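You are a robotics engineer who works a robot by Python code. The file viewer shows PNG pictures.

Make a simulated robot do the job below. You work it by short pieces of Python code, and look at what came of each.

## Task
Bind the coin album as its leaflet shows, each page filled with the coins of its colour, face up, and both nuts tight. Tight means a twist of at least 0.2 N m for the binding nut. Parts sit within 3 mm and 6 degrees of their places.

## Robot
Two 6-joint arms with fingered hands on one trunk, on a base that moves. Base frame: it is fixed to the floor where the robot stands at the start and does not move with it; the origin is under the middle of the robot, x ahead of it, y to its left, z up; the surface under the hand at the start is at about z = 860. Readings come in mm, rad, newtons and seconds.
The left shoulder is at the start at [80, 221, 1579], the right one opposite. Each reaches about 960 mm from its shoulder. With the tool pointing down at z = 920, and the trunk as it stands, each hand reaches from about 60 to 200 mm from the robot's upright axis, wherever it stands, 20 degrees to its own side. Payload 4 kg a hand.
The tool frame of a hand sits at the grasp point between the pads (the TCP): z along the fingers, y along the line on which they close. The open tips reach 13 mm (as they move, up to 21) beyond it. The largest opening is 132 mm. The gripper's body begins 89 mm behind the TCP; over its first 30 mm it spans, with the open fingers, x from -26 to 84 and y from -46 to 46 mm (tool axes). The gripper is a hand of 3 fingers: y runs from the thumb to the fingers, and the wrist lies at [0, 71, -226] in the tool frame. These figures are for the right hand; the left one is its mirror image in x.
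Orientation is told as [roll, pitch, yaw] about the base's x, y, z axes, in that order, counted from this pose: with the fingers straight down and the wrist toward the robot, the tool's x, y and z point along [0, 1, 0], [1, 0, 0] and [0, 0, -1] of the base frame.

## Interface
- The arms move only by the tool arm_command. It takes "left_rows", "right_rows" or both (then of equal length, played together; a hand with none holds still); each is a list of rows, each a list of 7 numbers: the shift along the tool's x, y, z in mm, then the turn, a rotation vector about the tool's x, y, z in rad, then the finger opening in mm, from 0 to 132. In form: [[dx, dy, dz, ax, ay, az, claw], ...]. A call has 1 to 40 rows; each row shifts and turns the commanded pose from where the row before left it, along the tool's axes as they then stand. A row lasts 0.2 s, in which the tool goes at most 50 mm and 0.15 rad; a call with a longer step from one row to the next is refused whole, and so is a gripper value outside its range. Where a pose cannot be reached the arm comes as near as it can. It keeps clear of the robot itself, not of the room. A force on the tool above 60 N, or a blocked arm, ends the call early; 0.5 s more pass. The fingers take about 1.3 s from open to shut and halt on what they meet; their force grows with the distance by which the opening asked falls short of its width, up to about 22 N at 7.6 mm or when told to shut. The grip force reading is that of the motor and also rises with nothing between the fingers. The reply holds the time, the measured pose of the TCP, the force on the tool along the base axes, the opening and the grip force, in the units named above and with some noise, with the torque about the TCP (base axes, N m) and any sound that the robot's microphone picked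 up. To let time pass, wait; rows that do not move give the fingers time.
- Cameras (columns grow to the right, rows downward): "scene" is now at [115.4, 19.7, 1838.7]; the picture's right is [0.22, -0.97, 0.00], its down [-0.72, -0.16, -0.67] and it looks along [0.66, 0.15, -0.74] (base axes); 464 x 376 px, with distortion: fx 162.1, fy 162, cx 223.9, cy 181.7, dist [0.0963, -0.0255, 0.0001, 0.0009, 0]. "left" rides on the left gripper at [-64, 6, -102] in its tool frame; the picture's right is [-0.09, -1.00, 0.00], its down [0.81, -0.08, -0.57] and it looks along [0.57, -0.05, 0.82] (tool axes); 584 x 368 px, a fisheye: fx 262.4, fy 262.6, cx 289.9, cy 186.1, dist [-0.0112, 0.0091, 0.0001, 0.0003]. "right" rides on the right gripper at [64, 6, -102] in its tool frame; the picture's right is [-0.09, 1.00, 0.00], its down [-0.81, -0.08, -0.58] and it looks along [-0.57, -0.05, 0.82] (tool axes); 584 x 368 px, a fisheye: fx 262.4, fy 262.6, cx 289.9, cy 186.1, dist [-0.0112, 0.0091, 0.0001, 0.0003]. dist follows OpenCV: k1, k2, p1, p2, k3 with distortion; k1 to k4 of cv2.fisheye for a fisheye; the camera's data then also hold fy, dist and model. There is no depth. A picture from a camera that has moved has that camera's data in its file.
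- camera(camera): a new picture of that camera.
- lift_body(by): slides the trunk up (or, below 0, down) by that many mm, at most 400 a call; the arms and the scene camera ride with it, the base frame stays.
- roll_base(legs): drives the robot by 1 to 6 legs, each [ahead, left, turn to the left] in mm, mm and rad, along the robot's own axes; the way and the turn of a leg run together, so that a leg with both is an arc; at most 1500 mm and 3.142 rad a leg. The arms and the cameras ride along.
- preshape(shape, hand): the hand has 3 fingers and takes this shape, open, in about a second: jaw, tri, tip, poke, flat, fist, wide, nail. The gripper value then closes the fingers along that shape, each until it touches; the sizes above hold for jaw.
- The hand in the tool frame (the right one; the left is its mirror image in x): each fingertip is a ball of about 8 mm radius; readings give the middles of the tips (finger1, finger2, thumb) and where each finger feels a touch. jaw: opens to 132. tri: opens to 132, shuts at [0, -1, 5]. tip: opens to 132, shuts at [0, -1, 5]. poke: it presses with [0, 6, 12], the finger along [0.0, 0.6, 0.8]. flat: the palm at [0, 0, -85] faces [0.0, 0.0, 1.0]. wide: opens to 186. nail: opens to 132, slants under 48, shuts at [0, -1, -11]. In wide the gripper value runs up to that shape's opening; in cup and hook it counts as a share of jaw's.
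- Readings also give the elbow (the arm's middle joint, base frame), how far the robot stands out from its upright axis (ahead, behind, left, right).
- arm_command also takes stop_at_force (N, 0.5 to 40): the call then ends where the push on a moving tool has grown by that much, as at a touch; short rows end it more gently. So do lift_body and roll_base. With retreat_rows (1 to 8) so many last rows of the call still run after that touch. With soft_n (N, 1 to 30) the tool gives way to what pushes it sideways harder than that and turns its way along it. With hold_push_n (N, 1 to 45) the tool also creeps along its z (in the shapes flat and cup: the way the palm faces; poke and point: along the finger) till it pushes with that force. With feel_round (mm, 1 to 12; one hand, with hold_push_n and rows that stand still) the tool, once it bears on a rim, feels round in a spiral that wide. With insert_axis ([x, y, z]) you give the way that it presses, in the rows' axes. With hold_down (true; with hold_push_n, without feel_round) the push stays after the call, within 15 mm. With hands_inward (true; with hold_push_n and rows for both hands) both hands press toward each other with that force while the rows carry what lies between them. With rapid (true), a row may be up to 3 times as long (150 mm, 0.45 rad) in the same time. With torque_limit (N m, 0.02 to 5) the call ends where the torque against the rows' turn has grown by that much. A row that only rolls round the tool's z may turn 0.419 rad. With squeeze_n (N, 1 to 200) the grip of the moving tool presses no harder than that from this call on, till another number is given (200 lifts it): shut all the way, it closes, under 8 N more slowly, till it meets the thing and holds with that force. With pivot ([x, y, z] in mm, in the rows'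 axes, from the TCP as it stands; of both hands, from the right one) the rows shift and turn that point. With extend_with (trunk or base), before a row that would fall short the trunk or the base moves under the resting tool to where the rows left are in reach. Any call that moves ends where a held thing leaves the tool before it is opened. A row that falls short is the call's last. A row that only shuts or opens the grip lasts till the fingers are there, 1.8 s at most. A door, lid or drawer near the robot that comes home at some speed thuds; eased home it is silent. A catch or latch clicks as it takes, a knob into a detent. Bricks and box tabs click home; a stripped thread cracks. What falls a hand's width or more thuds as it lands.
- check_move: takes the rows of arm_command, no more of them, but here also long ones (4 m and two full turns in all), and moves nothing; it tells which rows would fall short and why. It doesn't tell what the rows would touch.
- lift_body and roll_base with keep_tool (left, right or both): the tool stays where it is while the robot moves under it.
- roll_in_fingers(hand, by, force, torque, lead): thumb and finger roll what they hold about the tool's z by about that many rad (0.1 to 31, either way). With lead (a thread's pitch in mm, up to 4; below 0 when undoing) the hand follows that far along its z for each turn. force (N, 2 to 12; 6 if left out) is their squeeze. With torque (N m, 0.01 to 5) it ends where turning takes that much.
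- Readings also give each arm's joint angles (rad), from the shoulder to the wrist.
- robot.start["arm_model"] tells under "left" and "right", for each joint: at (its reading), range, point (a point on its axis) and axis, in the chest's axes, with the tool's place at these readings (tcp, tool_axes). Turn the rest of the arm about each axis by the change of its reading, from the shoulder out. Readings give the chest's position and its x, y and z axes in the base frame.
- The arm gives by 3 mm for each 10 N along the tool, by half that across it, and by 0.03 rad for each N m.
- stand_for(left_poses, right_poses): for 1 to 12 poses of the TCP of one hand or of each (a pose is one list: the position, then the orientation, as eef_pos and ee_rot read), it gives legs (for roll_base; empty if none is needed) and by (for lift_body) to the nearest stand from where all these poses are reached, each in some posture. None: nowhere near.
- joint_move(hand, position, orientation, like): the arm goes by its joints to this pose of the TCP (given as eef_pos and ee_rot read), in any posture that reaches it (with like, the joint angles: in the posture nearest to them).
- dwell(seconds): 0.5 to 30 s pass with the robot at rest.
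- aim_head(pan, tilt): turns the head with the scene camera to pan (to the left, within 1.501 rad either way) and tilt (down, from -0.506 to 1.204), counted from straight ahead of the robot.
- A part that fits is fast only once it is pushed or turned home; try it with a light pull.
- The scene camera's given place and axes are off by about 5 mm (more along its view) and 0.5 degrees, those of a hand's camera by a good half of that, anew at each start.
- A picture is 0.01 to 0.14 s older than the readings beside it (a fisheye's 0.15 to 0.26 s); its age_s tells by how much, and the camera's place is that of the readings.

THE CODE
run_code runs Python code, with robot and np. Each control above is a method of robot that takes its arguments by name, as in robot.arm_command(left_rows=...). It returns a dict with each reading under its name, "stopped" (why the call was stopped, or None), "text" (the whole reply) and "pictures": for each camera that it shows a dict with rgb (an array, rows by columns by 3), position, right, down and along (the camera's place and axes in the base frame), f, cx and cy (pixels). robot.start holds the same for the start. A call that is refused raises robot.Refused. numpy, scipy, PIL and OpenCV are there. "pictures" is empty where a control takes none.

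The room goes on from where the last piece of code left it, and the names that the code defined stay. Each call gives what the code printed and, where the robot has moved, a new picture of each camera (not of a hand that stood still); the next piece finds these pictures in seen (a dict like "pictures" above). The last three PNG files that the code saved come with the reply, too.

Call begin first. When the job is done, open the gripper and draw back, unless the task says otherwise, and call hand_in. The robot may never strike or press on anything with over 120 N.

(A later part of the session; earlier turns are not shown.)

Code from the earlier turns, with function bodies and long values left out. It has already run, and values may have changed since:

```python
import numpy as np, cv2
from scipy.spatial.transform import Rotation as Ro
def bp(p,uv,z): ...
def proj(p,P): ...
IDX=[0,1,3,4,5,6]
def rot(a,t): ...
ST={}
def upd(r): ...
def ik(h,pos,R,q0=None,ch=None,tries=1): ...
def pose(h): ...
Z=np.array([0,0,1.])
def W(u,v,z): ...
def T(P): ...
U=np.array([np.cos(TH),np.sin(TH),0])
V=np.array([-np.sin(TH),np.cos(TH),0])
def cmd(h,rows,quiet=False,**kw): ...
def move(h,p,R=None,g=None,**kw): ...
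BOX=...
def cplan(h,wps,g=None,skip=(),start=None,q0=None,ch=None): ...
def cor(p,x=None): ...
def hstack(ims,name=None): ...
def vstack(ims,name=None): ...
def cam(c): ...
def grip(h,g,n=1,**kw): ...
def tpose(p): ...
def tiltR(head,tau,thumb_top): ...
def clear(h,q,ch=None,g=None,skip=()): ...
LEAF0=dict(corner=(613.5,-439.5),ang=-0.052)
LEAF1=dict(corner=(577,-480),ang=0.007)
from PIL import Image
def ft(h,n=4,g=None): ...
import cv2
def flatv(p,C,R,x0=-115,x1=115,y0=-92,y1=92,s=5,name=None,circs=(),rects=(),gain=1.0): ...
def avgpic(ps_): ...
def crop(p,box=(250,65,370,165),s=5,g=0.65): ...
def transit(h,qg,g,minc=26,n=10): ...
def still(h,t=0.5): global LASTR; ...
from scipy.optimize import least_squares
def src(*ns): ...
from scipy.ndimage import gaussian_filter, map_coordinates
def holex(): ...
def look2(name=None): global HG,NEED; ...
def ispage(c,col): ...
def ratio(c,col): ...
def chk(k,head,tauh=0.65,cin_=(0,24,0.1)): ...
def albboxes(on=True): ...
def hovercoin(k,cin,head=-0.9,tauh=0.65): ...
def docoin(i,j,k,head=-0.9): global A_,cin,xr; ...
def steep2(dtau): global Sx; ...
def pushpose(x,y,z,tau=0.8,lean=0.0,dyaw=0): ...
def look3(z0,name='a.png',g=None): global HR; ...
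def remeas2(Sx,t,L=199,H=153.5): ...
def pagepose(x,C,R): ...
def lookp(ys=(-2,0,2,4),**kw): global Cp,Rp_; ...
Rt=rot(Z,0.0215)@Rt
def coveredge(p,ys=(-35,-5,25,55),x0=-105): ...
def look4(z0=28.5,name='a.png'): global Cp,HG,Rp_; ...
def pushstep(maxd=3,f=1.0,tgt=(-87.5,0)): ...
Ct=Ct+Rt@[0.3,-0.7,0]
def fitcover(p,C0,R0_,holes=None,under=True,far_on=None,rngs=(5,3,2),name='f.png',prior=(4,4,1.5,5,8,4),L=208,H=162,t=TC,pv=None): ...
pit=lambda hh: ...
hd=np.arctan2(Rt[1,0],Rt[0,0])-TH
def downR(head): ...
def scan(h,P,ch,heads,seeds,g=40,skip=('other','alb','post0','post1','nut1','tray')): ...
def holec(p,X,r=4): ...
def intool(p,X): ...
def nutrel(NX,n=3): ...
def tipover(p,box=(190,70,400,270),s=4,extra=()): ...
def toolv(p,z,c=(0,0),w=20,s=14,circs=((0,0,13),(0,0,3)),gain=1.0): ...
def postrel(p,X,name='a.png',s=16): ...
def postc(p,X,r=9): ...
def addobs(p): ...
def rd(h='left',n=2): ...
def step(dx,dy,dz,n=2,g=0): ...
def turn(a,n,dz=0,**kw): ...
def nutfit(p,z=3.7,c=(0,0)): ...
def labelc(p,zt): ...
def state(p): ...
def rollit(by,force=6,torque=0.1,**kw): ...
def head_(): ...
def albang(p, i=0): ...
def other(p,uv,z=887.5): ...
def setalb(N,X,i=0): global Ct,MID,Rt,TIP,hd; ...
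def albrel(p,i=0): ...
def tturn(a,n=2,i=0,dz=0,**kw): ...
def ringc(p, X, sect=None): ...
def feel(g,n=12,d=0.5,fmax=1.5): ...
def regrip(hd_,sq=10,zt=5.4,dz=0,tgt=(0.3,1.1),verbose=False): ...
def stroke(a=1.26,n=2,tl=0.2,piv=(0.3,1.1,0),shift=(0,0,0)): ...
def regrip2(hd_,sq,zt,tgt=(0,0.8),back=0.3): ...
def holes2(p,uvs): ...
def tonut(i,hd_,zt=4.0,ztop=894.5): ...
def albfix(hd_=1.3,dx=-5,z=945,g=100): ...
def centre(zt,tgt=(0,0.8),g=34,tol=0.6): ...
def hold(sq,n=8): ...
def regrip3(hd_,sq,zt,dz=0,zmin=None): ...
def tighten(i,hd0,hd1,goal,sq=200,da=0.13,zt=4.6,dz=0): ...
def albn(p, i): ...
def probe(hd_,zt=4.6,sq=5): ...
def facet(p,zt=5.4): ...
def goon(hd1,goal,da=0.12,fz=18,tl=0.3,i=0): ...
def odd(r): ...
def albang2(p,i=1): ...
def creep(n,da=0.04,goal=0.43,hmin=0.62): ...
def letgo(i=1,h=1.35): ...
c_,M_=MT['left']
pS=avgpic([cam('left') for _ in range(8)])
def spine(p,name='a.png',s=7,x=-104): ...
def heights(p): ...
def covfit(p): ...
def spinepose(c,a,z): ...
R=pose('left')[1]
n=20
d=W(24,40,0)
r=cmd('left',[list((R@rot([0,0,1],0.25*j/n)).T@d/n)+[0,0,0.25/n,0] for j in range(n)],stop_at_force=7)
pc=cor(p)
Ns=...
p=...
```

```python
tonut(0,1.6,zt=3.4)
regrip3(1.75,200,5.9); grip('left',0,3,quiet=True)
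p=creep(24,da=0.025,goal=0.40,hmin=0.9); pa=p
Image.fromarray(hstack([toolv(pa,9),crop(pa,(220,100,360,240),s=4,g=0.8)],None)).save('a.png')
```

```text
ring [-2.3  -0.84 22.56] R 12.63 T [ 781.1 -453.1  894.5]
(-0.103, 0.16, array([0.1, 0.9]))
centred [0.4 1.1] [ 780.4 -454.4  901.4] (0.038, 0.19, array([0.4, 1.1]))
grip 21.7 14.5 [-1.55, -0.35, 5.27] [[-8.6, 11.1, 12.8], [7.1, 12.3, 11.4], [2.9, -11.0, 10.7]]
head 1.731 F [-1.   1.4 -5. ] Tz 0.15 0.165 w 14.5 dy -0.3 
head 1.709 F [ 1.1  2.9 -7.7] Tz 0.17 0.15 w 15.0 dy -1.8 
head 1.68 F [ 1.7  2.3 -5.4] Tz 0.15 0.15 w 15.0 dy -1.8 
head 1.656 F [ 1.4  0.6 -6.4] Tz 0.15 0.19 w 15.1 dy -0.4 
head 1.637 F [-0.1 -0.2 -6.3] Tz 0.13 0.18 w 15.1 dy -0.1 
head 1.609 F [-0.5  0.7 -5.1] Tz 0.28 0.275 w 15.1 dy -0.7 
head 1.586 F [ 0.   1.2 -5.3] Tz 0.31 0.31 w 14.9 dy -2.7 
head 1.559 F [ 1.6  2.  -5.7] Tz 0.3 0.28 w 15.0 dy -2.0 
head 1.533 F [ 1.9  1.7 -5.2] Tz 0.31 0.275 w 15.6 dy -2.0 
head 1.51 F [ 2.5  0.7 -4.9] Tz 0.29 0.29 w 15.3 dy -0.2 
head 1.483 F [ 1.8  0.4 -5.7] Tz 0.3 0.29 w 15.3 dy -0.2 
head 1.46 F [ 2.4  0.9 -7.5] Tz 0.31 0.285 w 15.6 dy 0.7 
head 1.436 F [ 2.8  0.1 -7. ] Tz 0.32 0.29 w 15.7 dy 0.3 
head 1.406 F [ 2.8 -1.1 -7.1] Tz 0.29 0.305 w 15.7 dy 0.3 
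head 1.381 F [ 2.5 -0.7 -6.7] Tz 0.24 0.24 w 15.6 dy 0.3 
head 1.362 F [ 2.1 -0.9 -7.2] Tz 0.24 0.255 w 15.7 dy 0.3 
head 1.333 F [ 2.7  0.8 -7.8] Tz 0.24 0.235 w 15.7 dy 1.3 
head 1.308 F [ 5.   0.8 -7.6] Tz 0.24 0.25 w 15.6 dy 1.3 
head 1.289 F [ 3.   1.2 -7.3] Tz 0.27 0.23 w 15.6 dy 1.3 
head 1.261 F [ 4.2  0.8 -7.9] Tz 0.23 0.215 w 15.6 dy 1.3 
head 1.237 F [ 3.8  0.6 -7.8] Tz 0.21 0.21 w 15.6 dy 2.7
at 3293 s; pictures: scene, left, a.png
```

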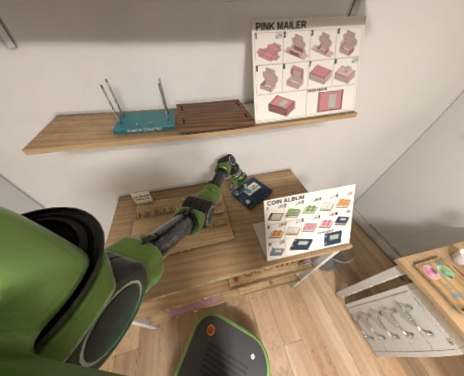

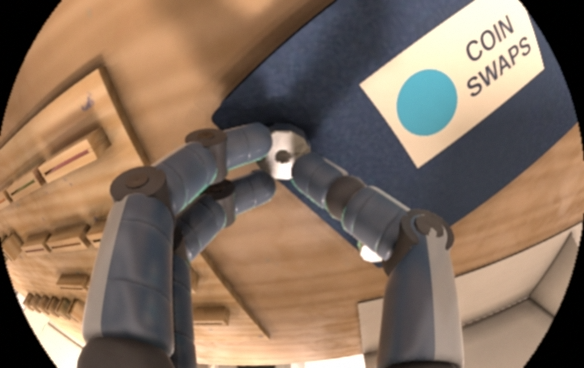

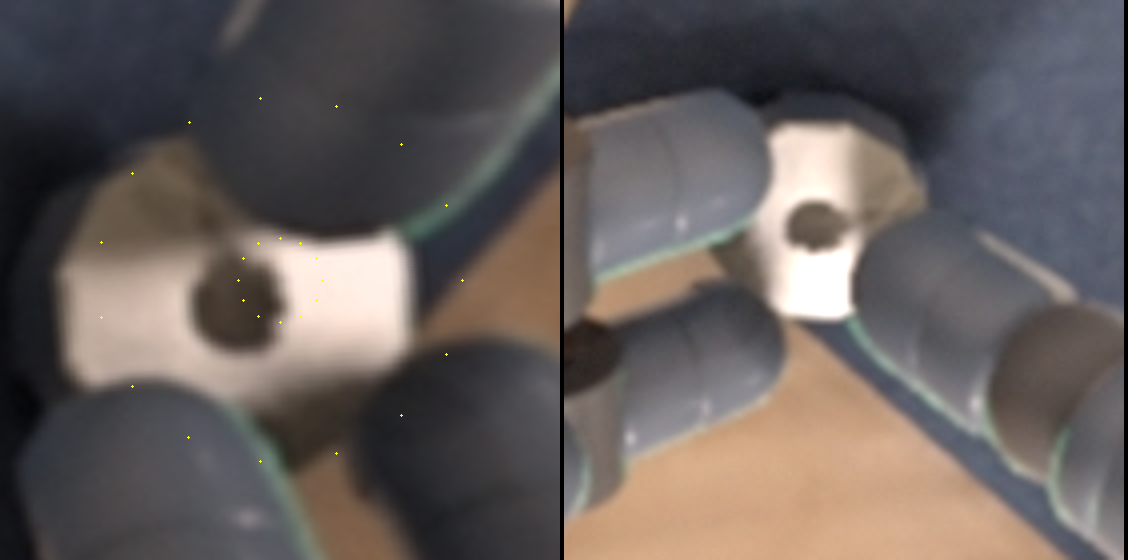

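```python
def albang3(p,i):
    # album angle from the label's straight edges (always in view), nut phase from the facets
    tp,tR=tpose(p); best=None; s=3
    im=flatv(p,Ct+Z*18.5,Rt,-60,-20,-30,60,s=s).astype(float)[...,0]; ys=[];xs=[]
    for r_ in range(int(20*s),int(72*s),2):
        row=im[r_]; 
        if row.min()<8: continue
        d=np.gradient(row); j=d.argmax()
        if d[j]>10 and 3<j<len(d)-4: w=np.clip(d[j-3:j+4],0,None); xs.append((np.arange(j-3,j+4)*w).sum()/w.sum()/s); ys.append(60-r_/s)
    ys=np.array(ys); xs=np.array(xs); c=least_squares(lambda c:c[0]+c[1]*ys-xs,[np.median(xs),0],loss='cauchy',f_scale=0.2).x
    a=hd+np.pi/2-c[1]; zt=tp[2]-894; f=facet(p,zt); hh=np.arctan2(tR[:,1]@V,tR[:,1]@U); ph=(f[0]-hh+a)%(np.pi/6)
    print('album a',round(a,3),'n',len(xs),'head',round(hh,3),'facet',f,'phase',round(ph,3),'z',round(tp[2],1))
    N=tp+tR@[f[2][0],f[2][1],zt]; ey=W(np.cos(a),np.sin(a),0); return (N,N-ey*90) if i==0 else (N+ey*90,N)
def letgo(i,h=None,back=0.02):
    if back: cmd('left',[[0,0,0,0,0,-back,0]],quiet=True,pivot=[0,0.8,0])
    grip('left',36,3,quiet=True)
    if h is not None: a=head_()-h; n=max(1,int(np.ceil(abs(a)/0.14))); cmd('left',[[0,0,0,0,0,a/n,36]]*n,quiet=True)
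    for k in range(2):
        still('left'); p=avgpic([cam('left') for _ in range(3)]); Ns=albang3(p,i)
    setalb(*Ns); return p
p=letgo(0,1.3)
```

```text
album a 0.5 n 78 head 1.299 facet (0.256, 0.17, array([-2.1,  0.8])) phase 0.504 z 900.6
album a 0.5 n 78 head 1.299 facet (0.255, 0.17, array([-2.3,  0.7])) phase 0.503 z 900.5
album centre [ 785.1 -551.3  864.8] a 0.5
at 3297 s; pictures: scene, left
```

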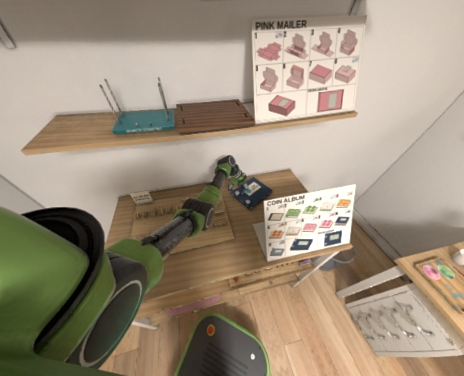

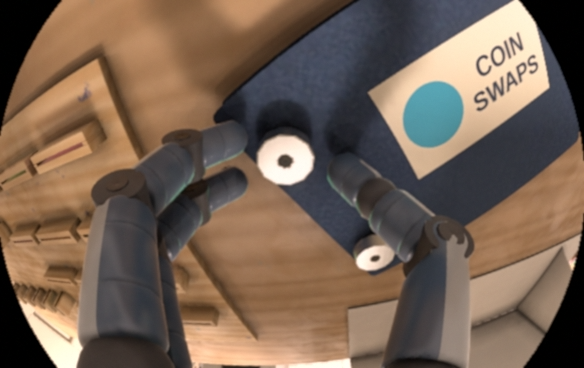

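```python
regrip3(1.5,200,5.9); grip('left',0,3,quiet=True)
def sweep(das,goal=0.45):
    for da in das:
        r=cmd('left',[[0,0,0,0,0,da,0]],quiet=True,pivot=[0,0.8,0]); Td=r['left_wrist_torque'][2]; o=odd(r)
        F,Tq,_,_=ft('left',3); R=pose('left')[1]; Ft=R.T@F; f=np.array(ST['left_fingertips']); dy=f[0,1]-f[1,1]; t=(Td+3*Tq[2])/4
        print('head',round(head_(),3),'F',np.round(Ft,1),'Tz',Td,round(Tq[2],3),'w',ST['left_width'],'dy',round(dy,1),o or '')
        if abs(t)>goal or abs(Ft[2])>16 or o or abs(dy)>5: break
print(ft('left',3)[1]); sweep([-0.02]*10)
```

```text
centred [-0.2  1.2] [ 782.4 -455.8  899.7] (-0.062, 0.19, array([-0.2,  1.2]))
grip 21.9 16.7 [-3.05, 1.77, 5.87] [[-8.4, 9.7, 10.1], [7.5, 11.1, 10.7], [1.1, -11.5, 10.3]]
[-0.03 -0.01  0.05]
head 1.524 F [ 1.2  3.1 -6.2] Tz -0.06 -0.013 w 16.6 dy 0.5 
head 1.54 F [ 1.   2.9 -5.7] Tz -0.08 -0.083 w 16.6 dy 0.5 
head 1.561 F [ 1.7  3.6 -6.8] Tz -0.07 -0.123 w 16.5 dy 0.5 
head 1.583 F [ 1.1  0.9 -5.1] Tz -0.1 -0.1 w 16.4 dy 0.5 
head 1.596 F [ 0.8  0.7 -5. ] Tz -0.1 -0.11 w 15.9 dy 0.5 
head 1.619 F [ 0.9  2.3 -7.3] Tz -0.07 -0.09 w 15.9 dy 0.5 
head 1.639 F [-1.6  1.6 -5.1] Tz -0.1 -0.113 w 15.8 dy 0.0 
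head 1.654 F [-0.7  0.7 -6.4] Tz -0.09 -0.1 w 15.8 dy 0.0 
head 1.68 F [-1.3  1.5 -4.8] Tz -0.16 -0.123 w 15.8 dy 0.0 
head 1.7 F [-1.7  1.6 -4. ] Tz -0.1 -0.137 w 15.8 dy 0.0
at 3329 s; pictures: scene, left
```

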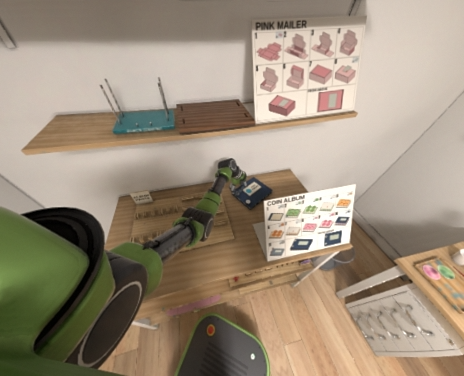

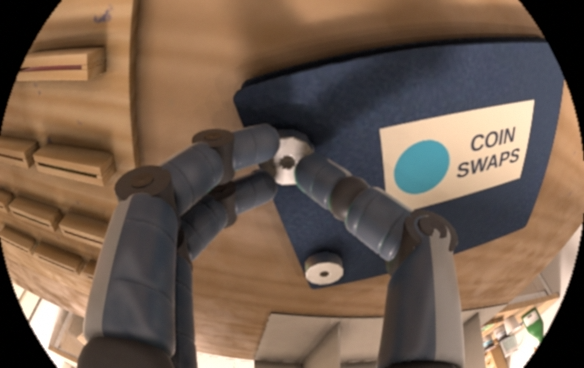

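```python
sweep([0.025]*13,goal=0.42)
```

```text
head 1.681 F [-0.6  0.2 -4.1] Tz 0.03 0.017 w 16.1 dy 0.0 
head 1.66 F [-0.9  0.2 -4. ] Tz 0.14 0.13 w 16.1 dy 0.0 
head 1.637 F [ 0.6  2.4 -5.3] Tz 0.24 0.247 w 16.1 dy 0.0 
head 1.612 F [-0.4  1.7 -7. ] Tz 0.27 0.253 w 16.1 dy 1.0 
head 1.587 F [ 0.3  0.2 -6.7] Tz 0.3 0.25 w 16.1 dy 1.0 
head 1.563 F [ 1.3  0.7 -4.4] Tz 0.28 0.25 w 16.0 dy 1.0 
head 1.534 F [-0.1 -0.2 -4.5] Tz 0.22 0.23 w 15.6 dy 1.0 
head 1.517 F [ 1.6  0.8 -7.3] Tz 0.25 0.247 w 15.6 dy 1.0 
head 1.49 F [ 1.8  1.2 -7. ] Tz 0.29 0.27 w 15.7 dy 1.5 
head 1.462 F [ 2.4  1.3 -7.3] Tz 0.24 0.237 w 15.7 dy 3.0 
head 1.436 F [ 2.3  1.5 -7.2] Tz 0.24 0.237 w 15.7 dy 3.0 
head 1.416 F [ 2.3  0.9 -6.9] Tz 0.27 0.24 w 15.7 dy 3.0 
head 1.389 F [ 1.8  1.4 -7.5] Tz 0.24 0.213 w 15.7 dy 3.0
at 3357 s; pictures: scene, left
```

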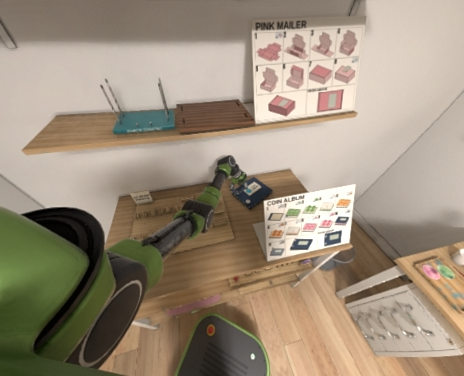

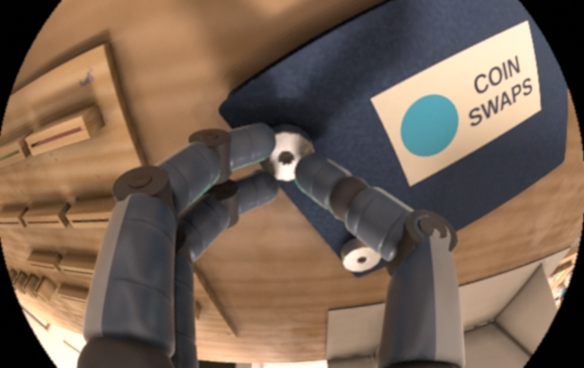

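```python
p=letgo(0,1.3)
```

```text
album a 0.49 n 78 head 1.302 facet (-0.254, 0.19, array([-1.8, -0.9])) phase 0.505 z 900.6
album a 0.49 n 78 head 1.302 facet (-0.251, 0.16, array([-1.7, -0.8])) phase 0.508 z 900.7
album centre [ 785.8 -554.4  864.8] a 0.49
at 3361 s; pictures: scene, left
```

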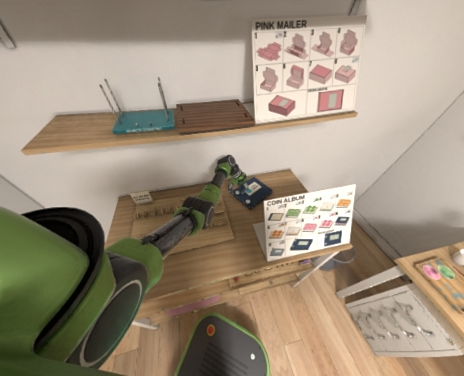

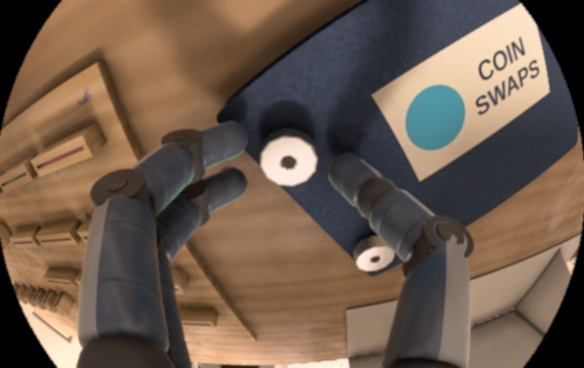

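```python
regrip3(1.5,200,5.9); grip('left',0,3,quiet=True)
pa=cam('left'); sweep([-0.025]*8,goal=0.3); pb=cam('left')
p=letgo(0,1.3,back=-0.015)
Image.fromarray(hstack([toolv(pa,9),toolv(pb,9)],None)).save('a.png')
```

```text
centred [0.4 0.3] [ 784.2 -457.1  899.5] (-0.05, 0.19, array([0.4, 0.3]))
grip 22.2 15.2 [-1.02, -0.09, 6.1] [[-7.2, 9.3, 10.7], [6.9, 12.5, 10.6], [2.6, -11.0, 10.9]]
head 1.518 F [-1.   0.9 -5.4] Tz -0.08 -0.037 w 15.2 dy -2.0 
head 1.549 F [-1.3  1.2 -5.7] Tz -0.09 -0.113 w 15.1 dy -2.0 
head 1.573 F [ 0.3  2.1 -5.9] Tz -0.1 -0.1 w 15.1 dy -2.0 
head 1.594 F [-1.   1.1 -5.2] Tz -0.14 -0.09 w 15.0 dy -2.0 
head 1.623 F [-1.4  1.1 -5. ] Tz -0.08 -0.083 w 14.9 dy -2.0 
head 1.646 F [-1.2  1.8 -7.1] Tz -0.07 -0.087 w 14.9 dy -2.0 
head 1.667 F [-3.9  0.2 -4.6] Tz -0.11 -0.143 w 14.7 dy -2.7 
head 1.69 F [-1.6  1.  -5.6] Tz -0.12 -0.16 w 14.6 dy -2.7 
album a 0.494 n 78 head 1.301 facet (-0.262, 0.18, array([ 1.6, -0.5])) phase 0.502 z 900.7
album a 0.493 n 78 head 1.301 facet (-0.26, 0.17, array([ 1.7, -0.4])) phase 0.502 z 900.8
album centre [ 784.7 -555.3  864.8] a 0.493
at 3391 s; pictures: scene, left, a.png
```

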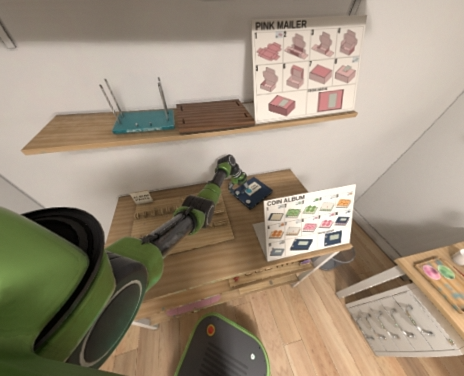

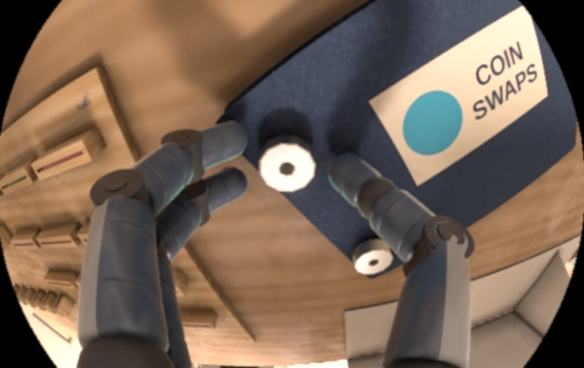

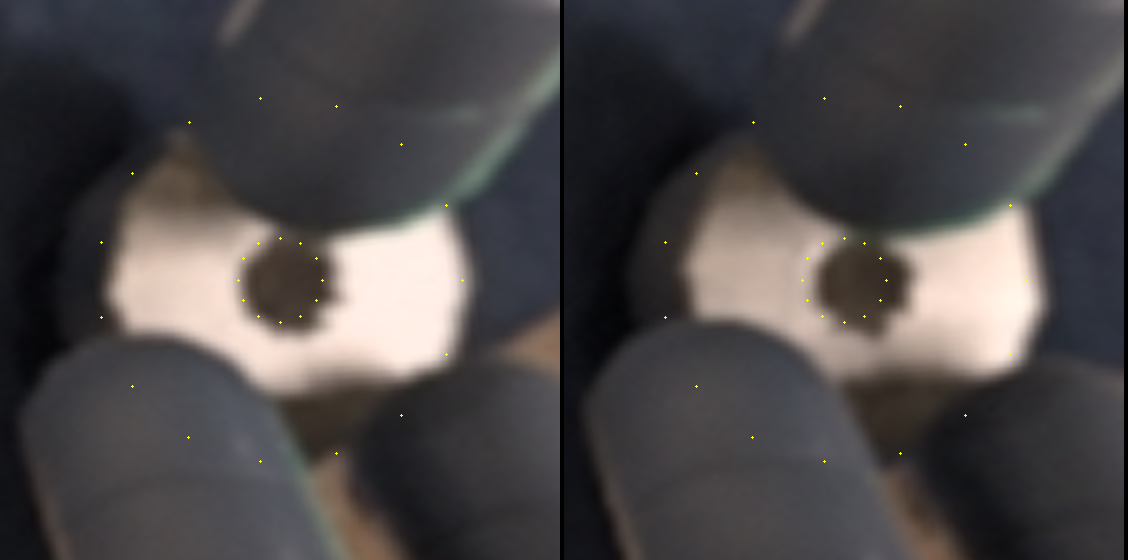

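```python
def track(p,zt=9.0,c=(0.3,0.6),show=False,sec=((-17,19),(166,228))):
    tp,tR=tpose(p); pc=cor(p); q=np.array([c[0],c[1],zt]); th=np.radians(np.r_[np.arange(*sec[0],1.5),np.arange(*sec[1],1.5)]); left=np.cos(th)<0
    for it,w in enumerate((3.0,1.5,1.2)):
        rs=np.arange(12.8-w,12.8+w,0.05)
        Pn=tp+(q+np.stack([np.cos(th)[:,None]*rs,np.sin(th)[:,None]*rs,0*th[:,None]*rs],-1))@tR.T
        uv=proj(pc,Pn.reshape(-1,3)).reshape(Pn.shape[:2]+(2,)).astype(np.float32); im=cv2.remap(pc['rgb'].astype(np.float32),uv[...,0],uv[...,1],cv2.INTER_CUBIC)
        g=np.gradient(gaussian_filter(im,(0.7,3,0)),axis=1); d=np.linalg.norm(g,axis=2); j=d.argmax(1); m=np.abs(np.arange(len(rs))[None]-j[:,None])<12
        ww=d**2*m; r=(ww*rs).sum(1)/ww.sum(1); xy=q[:2]+np.c_[r*np.cos(th),r*np.sin(th)]; best=None
        def res(x):
            v=xy-x[:2]; a=np.arctan2(v[:,1],v[:,0]); return np.r_[np.hypot(*v.T)-(12.85+x[3]+0.17*np.cos(12*(a-x[2]))+0.04*np.cos(24*(a-x[2]))),x[3]*0.3]
        for ph in np.arange(-0.26,0.26,0.065):
            s=least_squares(res,[q[0],q[1],ph,0],loss='cauchy',f_scale=0.12)
            if best is None or s.cost<best.cost: best=s
        q[:2]=best.x[:2]
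    return round(float((best.x[2]+np.pi/12)%(np.pi/6)-np.pi/12),3),np.round(best.x[:2],1),round(float(np.median(np.abs(best.fun))),2)
print(track(pa),track(pb),track(p,6.7,c=(1.6,-0.5)))
```

```text
(-0.031, array([ 0.7, -0.1]), 0.12) (0.129, array([1.5, 0. ]), 0.05) (0.238, array([ 1.9, -0.4]), 0.08)
at 3391 s; pictures: none, as the robot has not moved
```

```python
def alba(p,i):
    s=3; im=flatv(p,Ct+Z*18.5,Rt,-55,-25,-30,60,s=s).astype(float)[...,0]; ys=[];xs=[]
    for r_ in range(int(20*s),int(72*s),2):
        row=im[r_]
        if row.min()<8: continue
        d=np.gradient(row); j=d.argmax()
        if d[j]>10 and 3<j<len(d)-4 and row[-1]>row[0]+60: w=np.clip(d[j-3:j+4],0,None); xs.append((np.arange(j-3,j+4)*w).sum()/w.sum()/s); ys.append(60-r_/s)
    if len(xs)<25: return np.nan
    ys=np.array(ys); xs=np.array(xs); c=least_squares(lambda c:c[0]+c[1]*ys-xs,[np.median(xs),0],loss='cauchy',f_scale=0.2).x
    return hd+np.pi/2-c[1]
def sweep(das,i,goal=0.45,moved=None,zt=9.0):
    c=(0.3,0.6); ph0=None; best=0
    for da in [0]+list(das):
        Td=0; o={}
        if da: r=cmd('left',[[0,0,0,0,0,da,0]],quiet=True,pivot=[0,0.8,0]); Td=r['left_wrist_torque'][2]; o=odd(r)
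        F,Tq,_,_=ft('left',3); R=pose('left')[1]; Ft=R.T@F; f=np.array(ST['left_fingertips']); dy=f[0,1]-f[1,1]; t=(Td+3*Tq[2])/4
        p=avgpic([cam('left') for _ in range(2)]); k=track(p,zt,c); c=k[1]; tR=tpose(p)[1]; hh=np.arctan2(tR[:,1]@V,tR[:,1]@U); a=alba(p,i); a_=hd+np.pi/2 if np.isnan(a) else a
        ph=k[0]-hh+a_
        if ph0 is None: ph0=ph; last=0; print('start phase',round(ph%(np.pi/6),3))
        d=last+((ph-ph0-last+np.pi/12)%(np.pi/6)-np.pi/12); last=d
        print('head',round(hh,3),'F',np.round(Ft,1),'Tz',Td,round(Tq[2],3),'dy',round(dy,1),'nut',round(d,3),k[1],k[2],'alb',round(a,3),o or '')
        if abs(t)>goal or abs(Ft[2])>16 or o or abs(dy)>5 or (moved and abs(d)>moved): break
    return p
regrip3(1.35,200,5.9); grip('left',0,3,quiet=True)
p=sweep([-0.03]*16,0,goal=0.33,moved=0.12)
```

```text
centred [0.3 0.7] [ 783.9 -458.1  898.2] (-0.224, 0.2, array([0.3, 0.7]))
grip 21.6 19.0 [-0.1, -0.41, -0.08] [[-8.9, 11.0, 5.1], [9.6, 11.2, 4.7], [-0.1, -10.3, 5.1]]
start phase 0.487
head 1.353 F [ 0.1 -0.3  0.1] Tz 0 0.023 dy -0.8 nut 0.0 [2.5 0.9] 0.07 alb 0.494 
head 1.38 F [-0.4 -0.9  0.1] Tz 0.02 0.02 dy -0.8 nut -0.001 [2.6 0.7] 0.07 alb 0.494 
head 1.407 F [-0.2  0.1  0. ] Tz 0.05 0.047 dy -0.8 nut -0.021 [2.6 0.4] 0.08 alb 0.495 
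head 1.443 F [-0.6  2.6 -4.6] Tz 0.01 -0.003 dy -2.0 nut 0.025 [ 0.4 -1.3] 0.09 alb 0.495 
head 1.467 F [-0.6  2.1 -4.3] Tz -0.09 -0.077 dy -2.0 nut 0.02 [ 0.3 -1.3] 0.07 alb 0.496 
head 1.5 F [-0.7  1.9 -4.3] Tz -0.13 -0.097 dy -2.0 nut 0.015 [ 0.5 -1. ] 0.09 alb 0.497 
head 1.523 F [-1.2  2.  -6.4] Tz -0.15 -0.113 dy -2.0 nut -0.019 [ 0.6 -1.1] 0.08 alb 0.497 
head 1.557 F [-1.1  1.9 -4.6] Tz -0.17 -0.1 dy -2.0 nut 0.02 [ 0.8 -0.9] 0.08 alb 0.499 
head 1.589 F [-0.6 -0.1 -3.6] Tz -0.08 -0.107 dy -2.8 nut -0.001 [ 1.  -1.1] 0.08 alb 0.508 
head 1.617 F [-1.3  1.3 -4.1] Tz -0.11 -0.097 dy -2.8 nut 0.028 [ 1.2 -1.1] 0.08 alb 0.517 
head 1.652 F [-1.5  1.8 -4.5] Tz -0.08 -0.053 dy -2.8 nut 0.015 [ 1.4 -1. ] 0.06 alb nan 
head 1.679 F [-1.2  1.5 -6.1] Tz -0.09 -0.077 dy -4.3 nut 0.007 [ 1.6 -1. ] 0.08 alb nan 
head 1.71 F [-1.   2.4 -6.1] Tz -0.12 -0.107 dy -4.3 nut -0.014 [ 1.9 -0.8] 0.06 alb nan 
head 1.735 F [-1.1  2.4 -5.3] Tz -0.16 -0.137 dy -4.3 nut -0.014 [ 2.  -0.6] 0.04 alb nan 
head 1.765 F [-1.2  2.6 -5.8] Tz -0.18 -0.17 dy -3.8 nut -0.053 [ 2.  -0.6] 0.04 alb nan 
head 1.797 F [-1.5  2.5 -6.2] Tz -0.18 -0.163 dy -3.8 nut -0.068 [ 2.  -0.6] 0.03 alb nan 
head 1.825 F [-2.3  1.7 -3.9] Tz -0.15 -0.157 dy -4.4 nut -0.102 [ 2.  -0.5] 0.03 alb nan
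at 3435 s; pictures: scene, left
```

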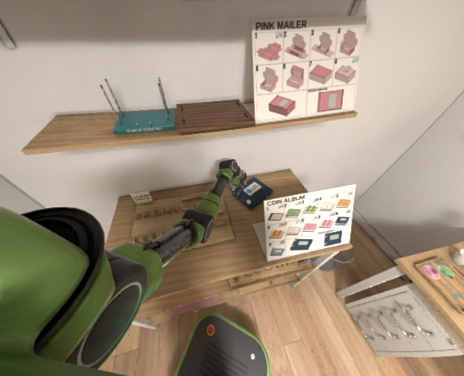

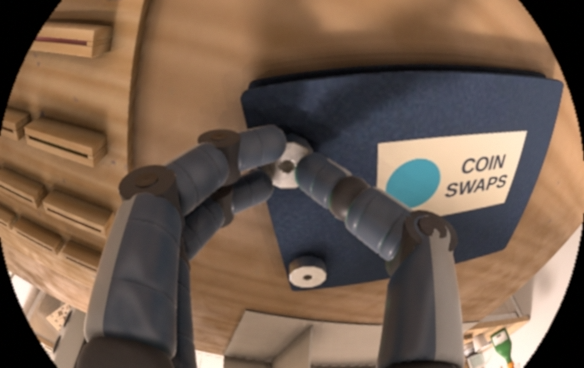

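```python
p=sweep([0.025]*22,0,goal=0.46)
```

```text
start phase 0.385
head 1.825 F [-2.2  1.7 -4.3] Tz 0 -0.163 dy -4.4 nut 0.0 [ 2.  -0.6] 0.05 alb nan 
head 1.809 F [-1.8  2.3 -6.1] Tz -0.01 -0.033 dy -4.4 nut 0.018 [ 2.  -0.8] 0.03 alb nan 
head 1.787 F [-3.3  1.5 -5.9] Tz 0.09 0.097 dy -4.7 nut 0.031 [ 2.  -0.7] 0.04 alb nan 
head 1.763 F [-3.5  1.1 -5.2] Tz 0.16 0.17 dy -4.4 nut 0.042 [ 2.  -0.8] 0.06 alb nan 
head 1.736 F [-2.9  1.  -5. ] Tz 0.18 0.157 dy -4.4 nut 0.046 [ 2.  -0.8] 0.04 alb nan 
head 1.717 F [-0.5  0.5 -5.6] Tz 0.16 0.177 dy -4.8 nut 0.07 [ 2.  -0.9] 0.06 alb nan 
head 1.688 F [-0.8 -0.5 -3.9] Tz 0.2 0.173 dy -3.3 nut 0.095 [ 2.  -1.1] 0.07 alb nan 
head 1.668 F [-1.  -0.9 -4.4] Tz 0.17 0.207 dy -3.3 nut 0.11 [ 2. -1.] 0.08 alb nan 
head 1.642 F [-0.6  1.8 -6. ] Tz 0.19 0.21 dy -3.3 nut 0.16 [ 2. -1.] 0.06 alb 0.53 
head 1.621 F [-0.2 -0.1 -6.1] Tz 0.24 0.223 dy -4.2 nut 0.167 [ 2.1 -1. ] 0.06 alb 0.534 
head 1.593 F [-0.4  1.5 -6.1] Tz 0.25 0.243 dy -5.0 nut 0.138 [ 1.9 -1.1] 0.09 alb 0.507 
head 1.568 F [-0.4  0.4 -6.3] Tz 0.3 0.25 dy -4.1 nut 0.135 [ 2.  -1.2] 0.07 alb 0.504 
head 1.541 F [-0.6 -0.2 -5.9] Tz 0.23 0.257 dy -4.6 nut 0.138 [ 2.1 -1. ] 0.06 alb 0.501 
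head 1.515 F [-0.7 -0.1 -5.7] Tz 0.22 0.23 dy -4.6 nut 0.188 [ 2.4 -1.6] 0.06 alb 0.498 
head 1.489 F [-1.9 -0.  -7.1] Tz 0.24 0.25 dy -4.6 nut 0.146 [ 2.6 -1.6] 0.07 alb 0.496 
head 1.471 F [-1.9  1.7 -7.6] Tz 0.24 0.27 dy -4.6 nut 0.107 [ 2.8 -1.8] 0.06 alb 0.494 
head 1.447 F [-1.9  0.2 -7.3] Tz 0.27 0.293 dy -4.6 nut 0.18 [ 2.5 -1.6] 0.07 alb 0.494 
head 1.415 F [-1.5  0.2 -7.8] Tz 0.18 0.213 dy -3.9 nut 0.11 [ 2.2 -1.4] 0.08 alb 0.495 
head 1.385 F [-2.4 -0.3 -5. ] Tz 0.2 0.197 dy -3.9 nut 0.072 [ 1.9 -1.8] 0.05 alb 0.494 
head 1.367 F [-1.3  0.1 -5.7] Tz 0.18 0.19 dy -4.1 nut -0.011 [ 1.7 -1.5] 0.04 alb 0.494 
head 1.34 F [ 0.8  2.2 -6.7] Tz 0.19 0.183 dy -4.1 nut 0.113 [ 1.4 -1.5] 0.07 alb 0.496 
head 1.316 F [-2.3  0.5 -5.7] Tz 0.17 0.14 dy -3.6 nut 0.17 [ 1.3 -1.6] 0.07 alb 0.494 
head 1.288 F [ 1.  1. -6.] Tz 0.18 0.18 dy -3.6 nut 0.077 [ 1.  -1.6] 0.05 alb 0.494
at 3483 s; pictures: scene, left
```

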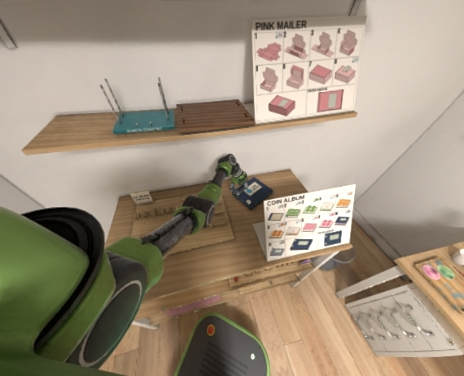

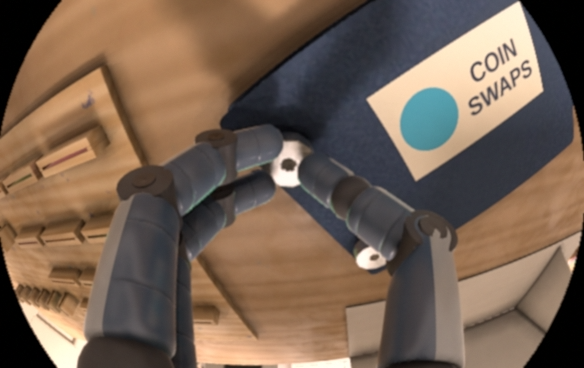

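```python
p=letgo(0,1.3)
cmd('left',[[0,0,-10,0,0,0,34]]*3,quiet=True)
tonut(1,1.2,zt=3.4)
for k in range(2):
    still('left'); p=avgpic([cam('left') for _ in range(3)]); Ns=albang2(p,1); print(track(p,6.3))
setalb(*Ns)
```

```text
album a 0.494 n 78 head 1.303 facet (-0.259, 0.19, array([ 2.1, -2. ])) phase 0.503 z 902.6
album a 0.494 n 78 head 1.303 facet (-0.258, 0.18, array([ 2.2, -1.9])) phase 0.504 z 902.7
album centre [ 782.1 -557.   864.8] a 0.494
ring [-0.66  3.66 23.2 ] R 12.77 T [ 701.5 -501.1  894.5]
(0.093, 0.18, array([-0.2,  1.3]))
album a 0.497 head 1.206 facet (0.093, 0.17, array([-0.2,  1.3])) nut phase on album 0.431 dist 90.2 z 899.9
(0.059, array([0.2, 1.2]), 0.07)
album a 0.501 head 1.206 facet (0.097, 0.17, array([-0.3,  1.3])) nut phase on album 0.439 dist 90.2 z 899.8
(0.062, array([0.2, 1.2]), 0.07)
album centre [ 782.6 -554.7  864.8] a 0.501
at 3495 s; pictures: scene, left
```

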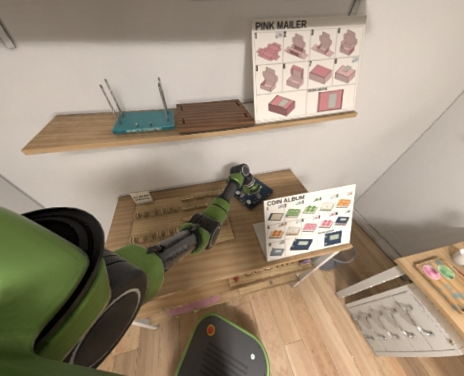

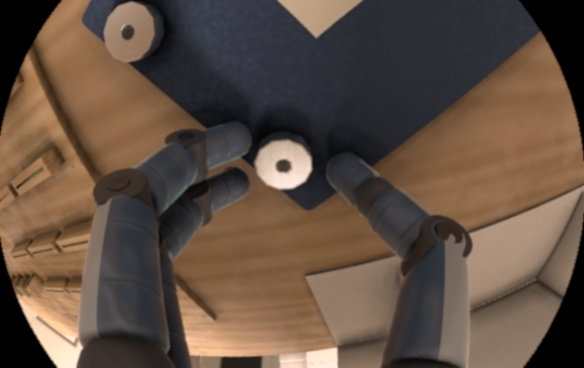

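```python
regrip3(1.68,200,5.9); grip('left',0,3,quiet=True)
p=sweep([0.03]*18,1,goal=0.46)
Image.fromarray(hstack([toolv(p,9),crop(p,(220,100,360,240),s=4,g=0.8)],None)).save('a.png')
```

```text
centred [-0.3  1.2] [ 701.1 -502.5  899.5] (0.015, 0.17, array([-0.3,  1.2]))
grip 22.1 16.3 [0.53, -2.62, 0.35] [[-8.1, 15.5, 5.2], [8.3, 10.7, 4.5], [-0.7, -9.8, 4.7]]
start phase 0.417
head 1.671 F [ 1.2 -2.1 -0.3] Tz 0 -0.087 dy 3.1 nut 0.0 [1.8 2.4] 0.06 alb nan 
head 1.645 F [ 0.5 -1.4  0.1] Tz -0.04 -0.043 dy 3.5 nut 0.01 [1.9 2.5] 0.06 alb nan 
head 1.62 F [-0.3 -1.  -0.3] Tz -0.01 -0.01 dy 2.3 nut 0.004 [2.1 2.4] 0.05 alb nan 
head 1.586 F [-0.1 -1.1 -0.1] Tz 0.03 0.067 dy 2.3 nut 0.029 [2.1 2.3] 0.07 alb nan 
head 1.557 F [ 0.5  0.3 -0. ] Tz 0.06 0.08 dy 3.0 nut 0.011 [1.8 1.9] 0.06 alb nan 
head 1.526 F [-0.4  2.1 -0.1] Tz 0.09 0.093 dy 3.0 nut 0.02 [1.7 2. ] 0.05 alb nan 
head 1.502 F [0.2 1.9 0. ] Tz 0.08 0.12 dy 3.0 nut 0.033 [1.7 2.2] 0.07 alb nan 
head 1.47 F [ 0.  -0.3 -0. ] Tz 0.13 0.15 dy 3.0 nut 0.048 [1.6 2.1] 0.05 alb nan 
head 1.44 F [1.6 0.7 0.1] Tz 0.18 0.157 dy 3.0 nut 0.035 [1.6 2.2] 0.06 alb nan 
head 1.412 F [ 0.7 -0.6  0.1] Tz 0.22 0.21 dy 3.0 nut 0.039 [1.3 2.4] 0.07 alb nan 
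head 1.383 F [1.  1.4 0.2] Tz 0.22 0.197 dy 3.9 nut -0.036 [1.1 2.7] 0.07 alb nan 
head 1.355 F [ 1.2  0.8 -0.1] Tz 0.29 0.257 dy 3.9 nut -0.035 [1.  2.7] 0.03 alb nan 
head 1.324 F [ 1.1  1.7 -0.1] Tz 0.26 0.257 dy 3.9 nut 0.106 [0.8 2.9] 0.11 alb nan 
head 1.288 F [0.8 0.9 0.1] Tz 0.16 0.157 dy 5.5 nut 0.028 [0.1 3.8] 0.05 alb nan
at 3533 s; pictures: scene, left, a.png
```

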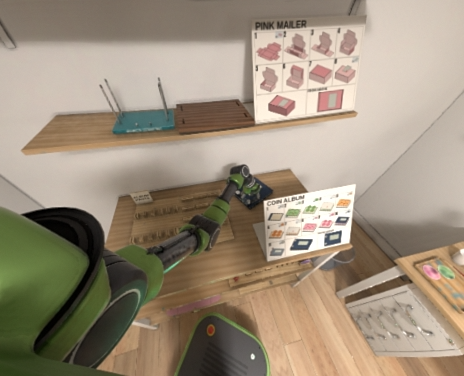

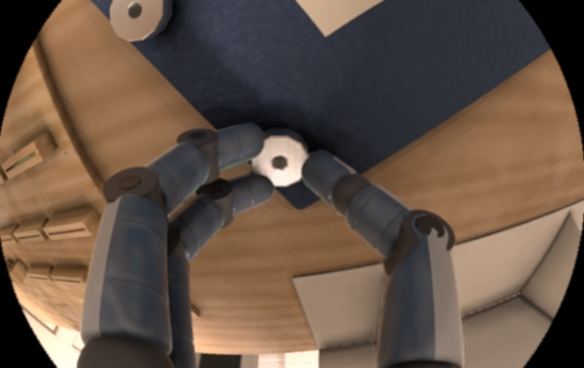

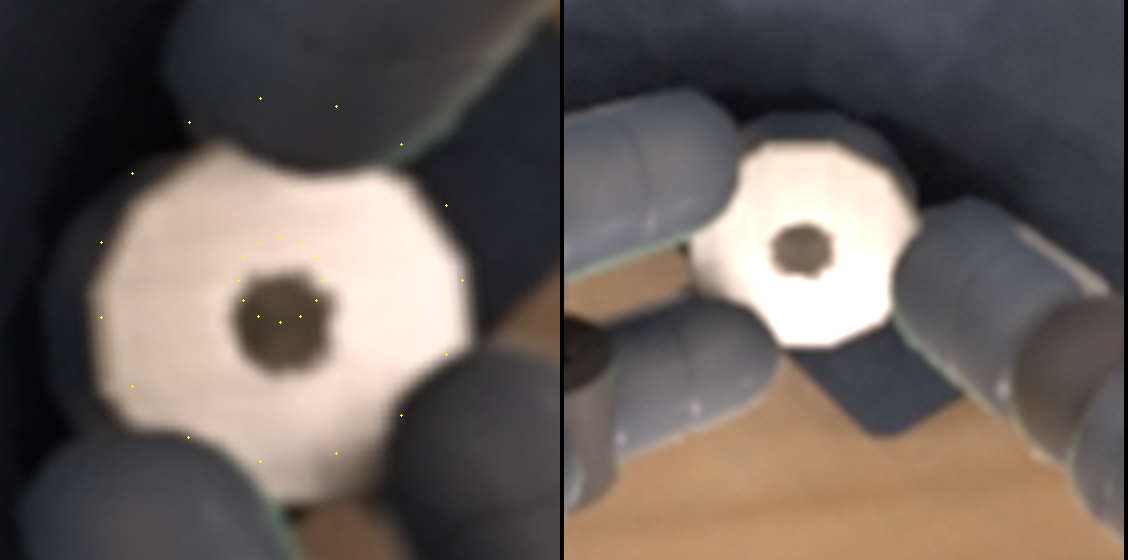

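```python
grip('left',36,3,quiet=True)
a=head_()-1.2; cmd('left',[[0,0,0,0,0,a,36]],quiet=True)
for k in range(2):
    still('left'); p=avgpic([cam('left') for _ in range(3)]); Ns=albang2(p,1)
setalb(*Ns)
cmd('left',[[0,0,-10,0,0,0,36]]*5,quiet=True)
def fineboxes():
    for k in [k for k in BOX if k.startswith('al') or k.startswith('post')]: BOX.pop(k)
    for i,y in enumerate((45,-45)):
        c=T(Ct+Rt@[-87.5,y,0]); BOX[f'post{i}']=([c[0]-12,c[1]-12,860],[c[0]+12,c[1]+12,895])
    for a in range(8):
        for b in range(6):
            c=T(Ct+Rt@[-91+26*a,-67.5+27*b,0]); BOX[f'al{a}{b}']=([c[0]-16,c[1]-16,860],[c[0]+16,c[1]+16,884])
fineboxes(); cand=[]; S0=Ct+Rt@[-100,0,14]
keyp=np.array([Ct+Rt@[x,y,z] for x,y,z in ((-87.5,58,30),(-87.5,-58,30),(-104,60,-5),(-104,-60,-5))])
for el in (0.45,0.55):
  for d in (170,200,230):
   for side in (0,-40):
    cp=S0+d*(-Rt[:,0]*np.cos(el)+Z*np.sin(el))+Rt[:,1]*side
    for h_ in (-1.7,-1.5,-1.3):
      for tau in (0.2,0.35,0.5):
            Rr=tiltR(h_,tau,False); P=cp-Rr@c_
            pp=dict(p); pp['position']=cp; Mc=Rr@M_; pp['right'],pp['down'],pp['along']=Mc[:,0],Mc[:,1],Mc[:,2]
            uv=proj(cor(pp),keyp)
            if uv[:,1].min()<15 or uv[:,1].max()>340 or uv[:,0].min()<225 or uv[:,0].max()>358: continue
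            e,q,m=ik('left',P,Rr,np.array([0.1,0.0,0,1.8,0.4,-1.4,-0.7]))
            if e<1: cand.append((el,d,side,h_,tau,clear('left',q,g=70),round(m,2),np.round(uv.min(0)).tolist(),np.round(uv.max(0)).tolist(),q,P,Rr))
for k,c in enumerate(cand):
    if c[5][0]>12: print(k,c[:9])
print(len(cand))
```

```text
album a 0.486 head 1.206 facet (0.108, 0.17, array([-2.5,  3.4])) nut phase on album 0.435 dist 90.1 z 899.8
album a 0.483 head 1.206 facet (0.103, 0.18, array([-2.2,  3.6])) nut phase on album 0.426 dist 90.1 z 899.8
album centre [ 784.8 -557.2  864.8] a 0.483
22 (0.45, 230, 0, -1.5, 0.35, (12.9, 'hold12', 8), np.float64(0.42), [285.0, 54.0], [336.0, 190.0])
39 (0.55, 230, 0, -1.7, 0.5, (14.4, 'hold12', 5), np.float64(0.26), [272.0, 91.0], [341.0, 230.0])
40 (0.55, 230, 0, -1.5, 0.5, (16.7, 'hold22', 5), np.float64(0.3), [270.0, 46.0], [328.0, 183.0])
41 (0.55, 230, -40, -1.7, 0.5, (14.7, 'hold12', 5), np.float64(0.25), [281.0, 134.0], [348.0, 271.0])
44
at 3538 s; pictures: scene, left
```

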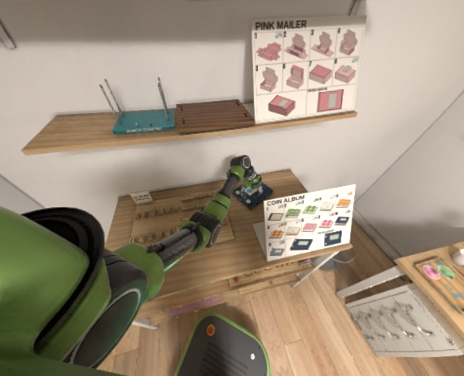

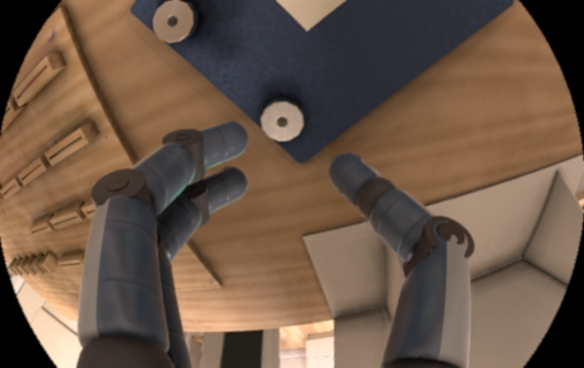

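```python
def sidefit(p,C_,R_,phs=(0.505,0.41),name=None):
    pc=cor(p); o=np.array(pc['position']); ol=R_.T@(o-C_); img=pc['rgb'].astype(np.float32)[...,0]
    G=[] # (points in album frame, tangent, group, sign: +1 if the image brightens along the outward normal)
    t=np.linspace(-70,70,70); G.append((np.c_[-104+0*t,t,-4.8+0*t],np.tile([0,1,0],(70,1)),'b',np.tile([0,0,-1],(70,1)),1))
    t=np.linspace(-0.85,0.85,30); o3=np.ones(30)
    G.append((np.c_[t*104,81*o3,17.5*o3],np.tile([1,0,0],(30,1)),'c',np.tile([0,1,0],(30,1)),1)); G.append((np.c_[t*104,-81*o3,17.5*o3],np.tile([1,0,0],(30,1)),'c',np.tile([0,-1,0],(30,1)),1)); G.append((np.c_[104*o3,t*81,17.5*o3],np.tile([0,1,0],(30,1)),'c',np.tile([1,0,0],(30,1)),1))
    for i,y in enumerate((45,-45)):
        az=np.arctan2(y-ol[1],-87.5-ol[0])
        for nm,a0_,z,w in (('t',az,29.0,1.0),('u',az+np.pi,18.5,0.8)):
            a=a0_+np.linspace(-w,w,25); dl=(a+phs[i])%(np.pi/6)-np.pi/12; r=12.6/np.cos(dl); nn=np.c_[np.cos(a),np.sin(a),0*a]
            G.append((np.c_[-87.5+r*np.cos(a),y+r*np.sin(a),z+0*a],np.c_[-np.sin(a),np.cos(a),0*a],nm+str(i),nn,-1))
    Pl=np.vstack([g[0] for g in G]); Tl=np.vstack([g[1] for g in G]); Nl=np.vstack([g[3] for g in G]); gid=np.concatenate([[g[2]]*len(g[0]) for g in G]); sg=np.concatenate([[g[4]]*len(g[0]) for g in G])
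    def pts(x):
        Q=Pl.copy()
        for k,nm in enumerate(('t0','t1','u0','u1')): Q[gid==nm,2]+=x[6+k]
        Q[gid=='c',2]+=x[10]; Rm=R_@Ro.from_rotvec(x[3:6]*1e-2).as_matrix(); return C_+R_@x[:3]+Q@Rm.T,Rm
    x=np.zeros(11)
    for rng in (4,2.5,2):
        Pw,Rm=pts(x); uv=proj(pc,Pw); tn=proj(pc,Pw+Tl@Rm.T*0.3)-uv; n=np.c_[tn[:,1],-tn[:,0]]; n/=np.linalg.norm(n,axis=1)[:,None]; n*=np.sign(((proj(pc,Pw+Nl@Rm.T*0.5)-uv)*n).sum(1))[:,None]
        ts=np.arange(-rng,rng+.01,0.05); q=(uv[:,None]+ts[None,:,None]*n[:,None]).astype(np.float32); pr=cv2.remap(img,q[...,0],q[...,1],cv2.INTER_CUBIC)
        d=np.gradient(gaussian_filter(pr,(0,5)),axis=1)*sg[:,None]; w=np.clip(d-0.5*d.max(1)[:,None],0,None)+1e-9; ob=uv+n*((w*ts).sum(1)/w.sum(1))[:,None]
        s=least_squares(lambda x:np.r_[((proj(pc,pts(x)[0])-ob)*n).sum(1),x[:3]/8,x[3:6]/3,x[6:]/8],x,loss='soft_l1',f_scale=0.2); x=s.x
    print('pose',np.round(x[:6],2).tolist(),'top',np.round(x[6:8],2),'bottom',np.round(x[8:10],2),'nut1-nut0: top',round(x[7]-x[6],2),'bottom',round(x[9]-x[8],2),'cover',round(x[10],2),'rms',round(np.sqrt(np.mean(s.fun**2)),2))
aS=0.966; RS=np.c_[W(np.sin(aS),-np.cos(aS),0),W(np.cos(aS),np.sin(aS),0),Z]; CS=W(795.6,-555.2,864.8)
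sidefit(pS,CS,RS)
c=cand[40]; e,q,m=ik('left',c[10]+Z*55,c[11],c[9]); print(e,q,m)
transit('left',q,70); SV=[]
for k,dz in ((40,0),(41,2),(22,4)):
    c=cand[k]; P,Rr=c[10]+Z*dz,c[11]; res=cplan('left',[(P,Rr)],g=70,skip=()); print(res['clear']); assert res['clear'][0]>13 and res['err']<1
    move('left',P,Rr,g=70,quiet=True); still('left'); p=avgpic([cam('left') for _ in range(8)]); SV.append(p); sidefit(p,Ct,Rt)
Image.fromarray(vstack([spine(v,None,s=6) for v in SV],None)).save('a.png')
```

```text
pose [0.59, 0.15, 1.06, -0.39, -0.53, -0.61] top [0.3  0.31] bottom [1.7  1.44] nut1-nut0: top 0.01 bottom -0.25 cover -1.08 rms 0.14
1.3855214310502743e-13 [ 0.3   0.32  0.    1.69  0.36 -1.84 -1.04] 0.16267184270717894
transit (41.0, 'post1', 2) 1
t=3545.4 left T=[ 718.  -377.9  999.3] rpy=[0.006, -1.071, -1.504] F=[-0.   0.6  0.1] w=69.3 gf=0.1 
(16.7, 'hold22', 5)
pose [1.04, 2.05, 0.07, -0.29, -0.28, -1.07] top [0.64 0.58] bottom [1.67 1.58] nut1-nut0: top -0.06 bottom -0.09 cover -0.68 rms 0.13
(8.1, 'hold12', 5)
Traceback (most recent call last):
  File "code466", line 29, in <module>
    c=cand[k]; P,Rr=c[10]+Z*dz,c[11]; res=cplan('left',[(P,Rr)],g=70,skip=()); print(res['clear']); assert res['clear'][0]>13 and res['err']<1
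                                                                                                           ^^^^^^^^^^^^^^^^^^^^^^^^^^^^^^^^^^^
AssertionError
at 3547 s; pictures: scene, left
```

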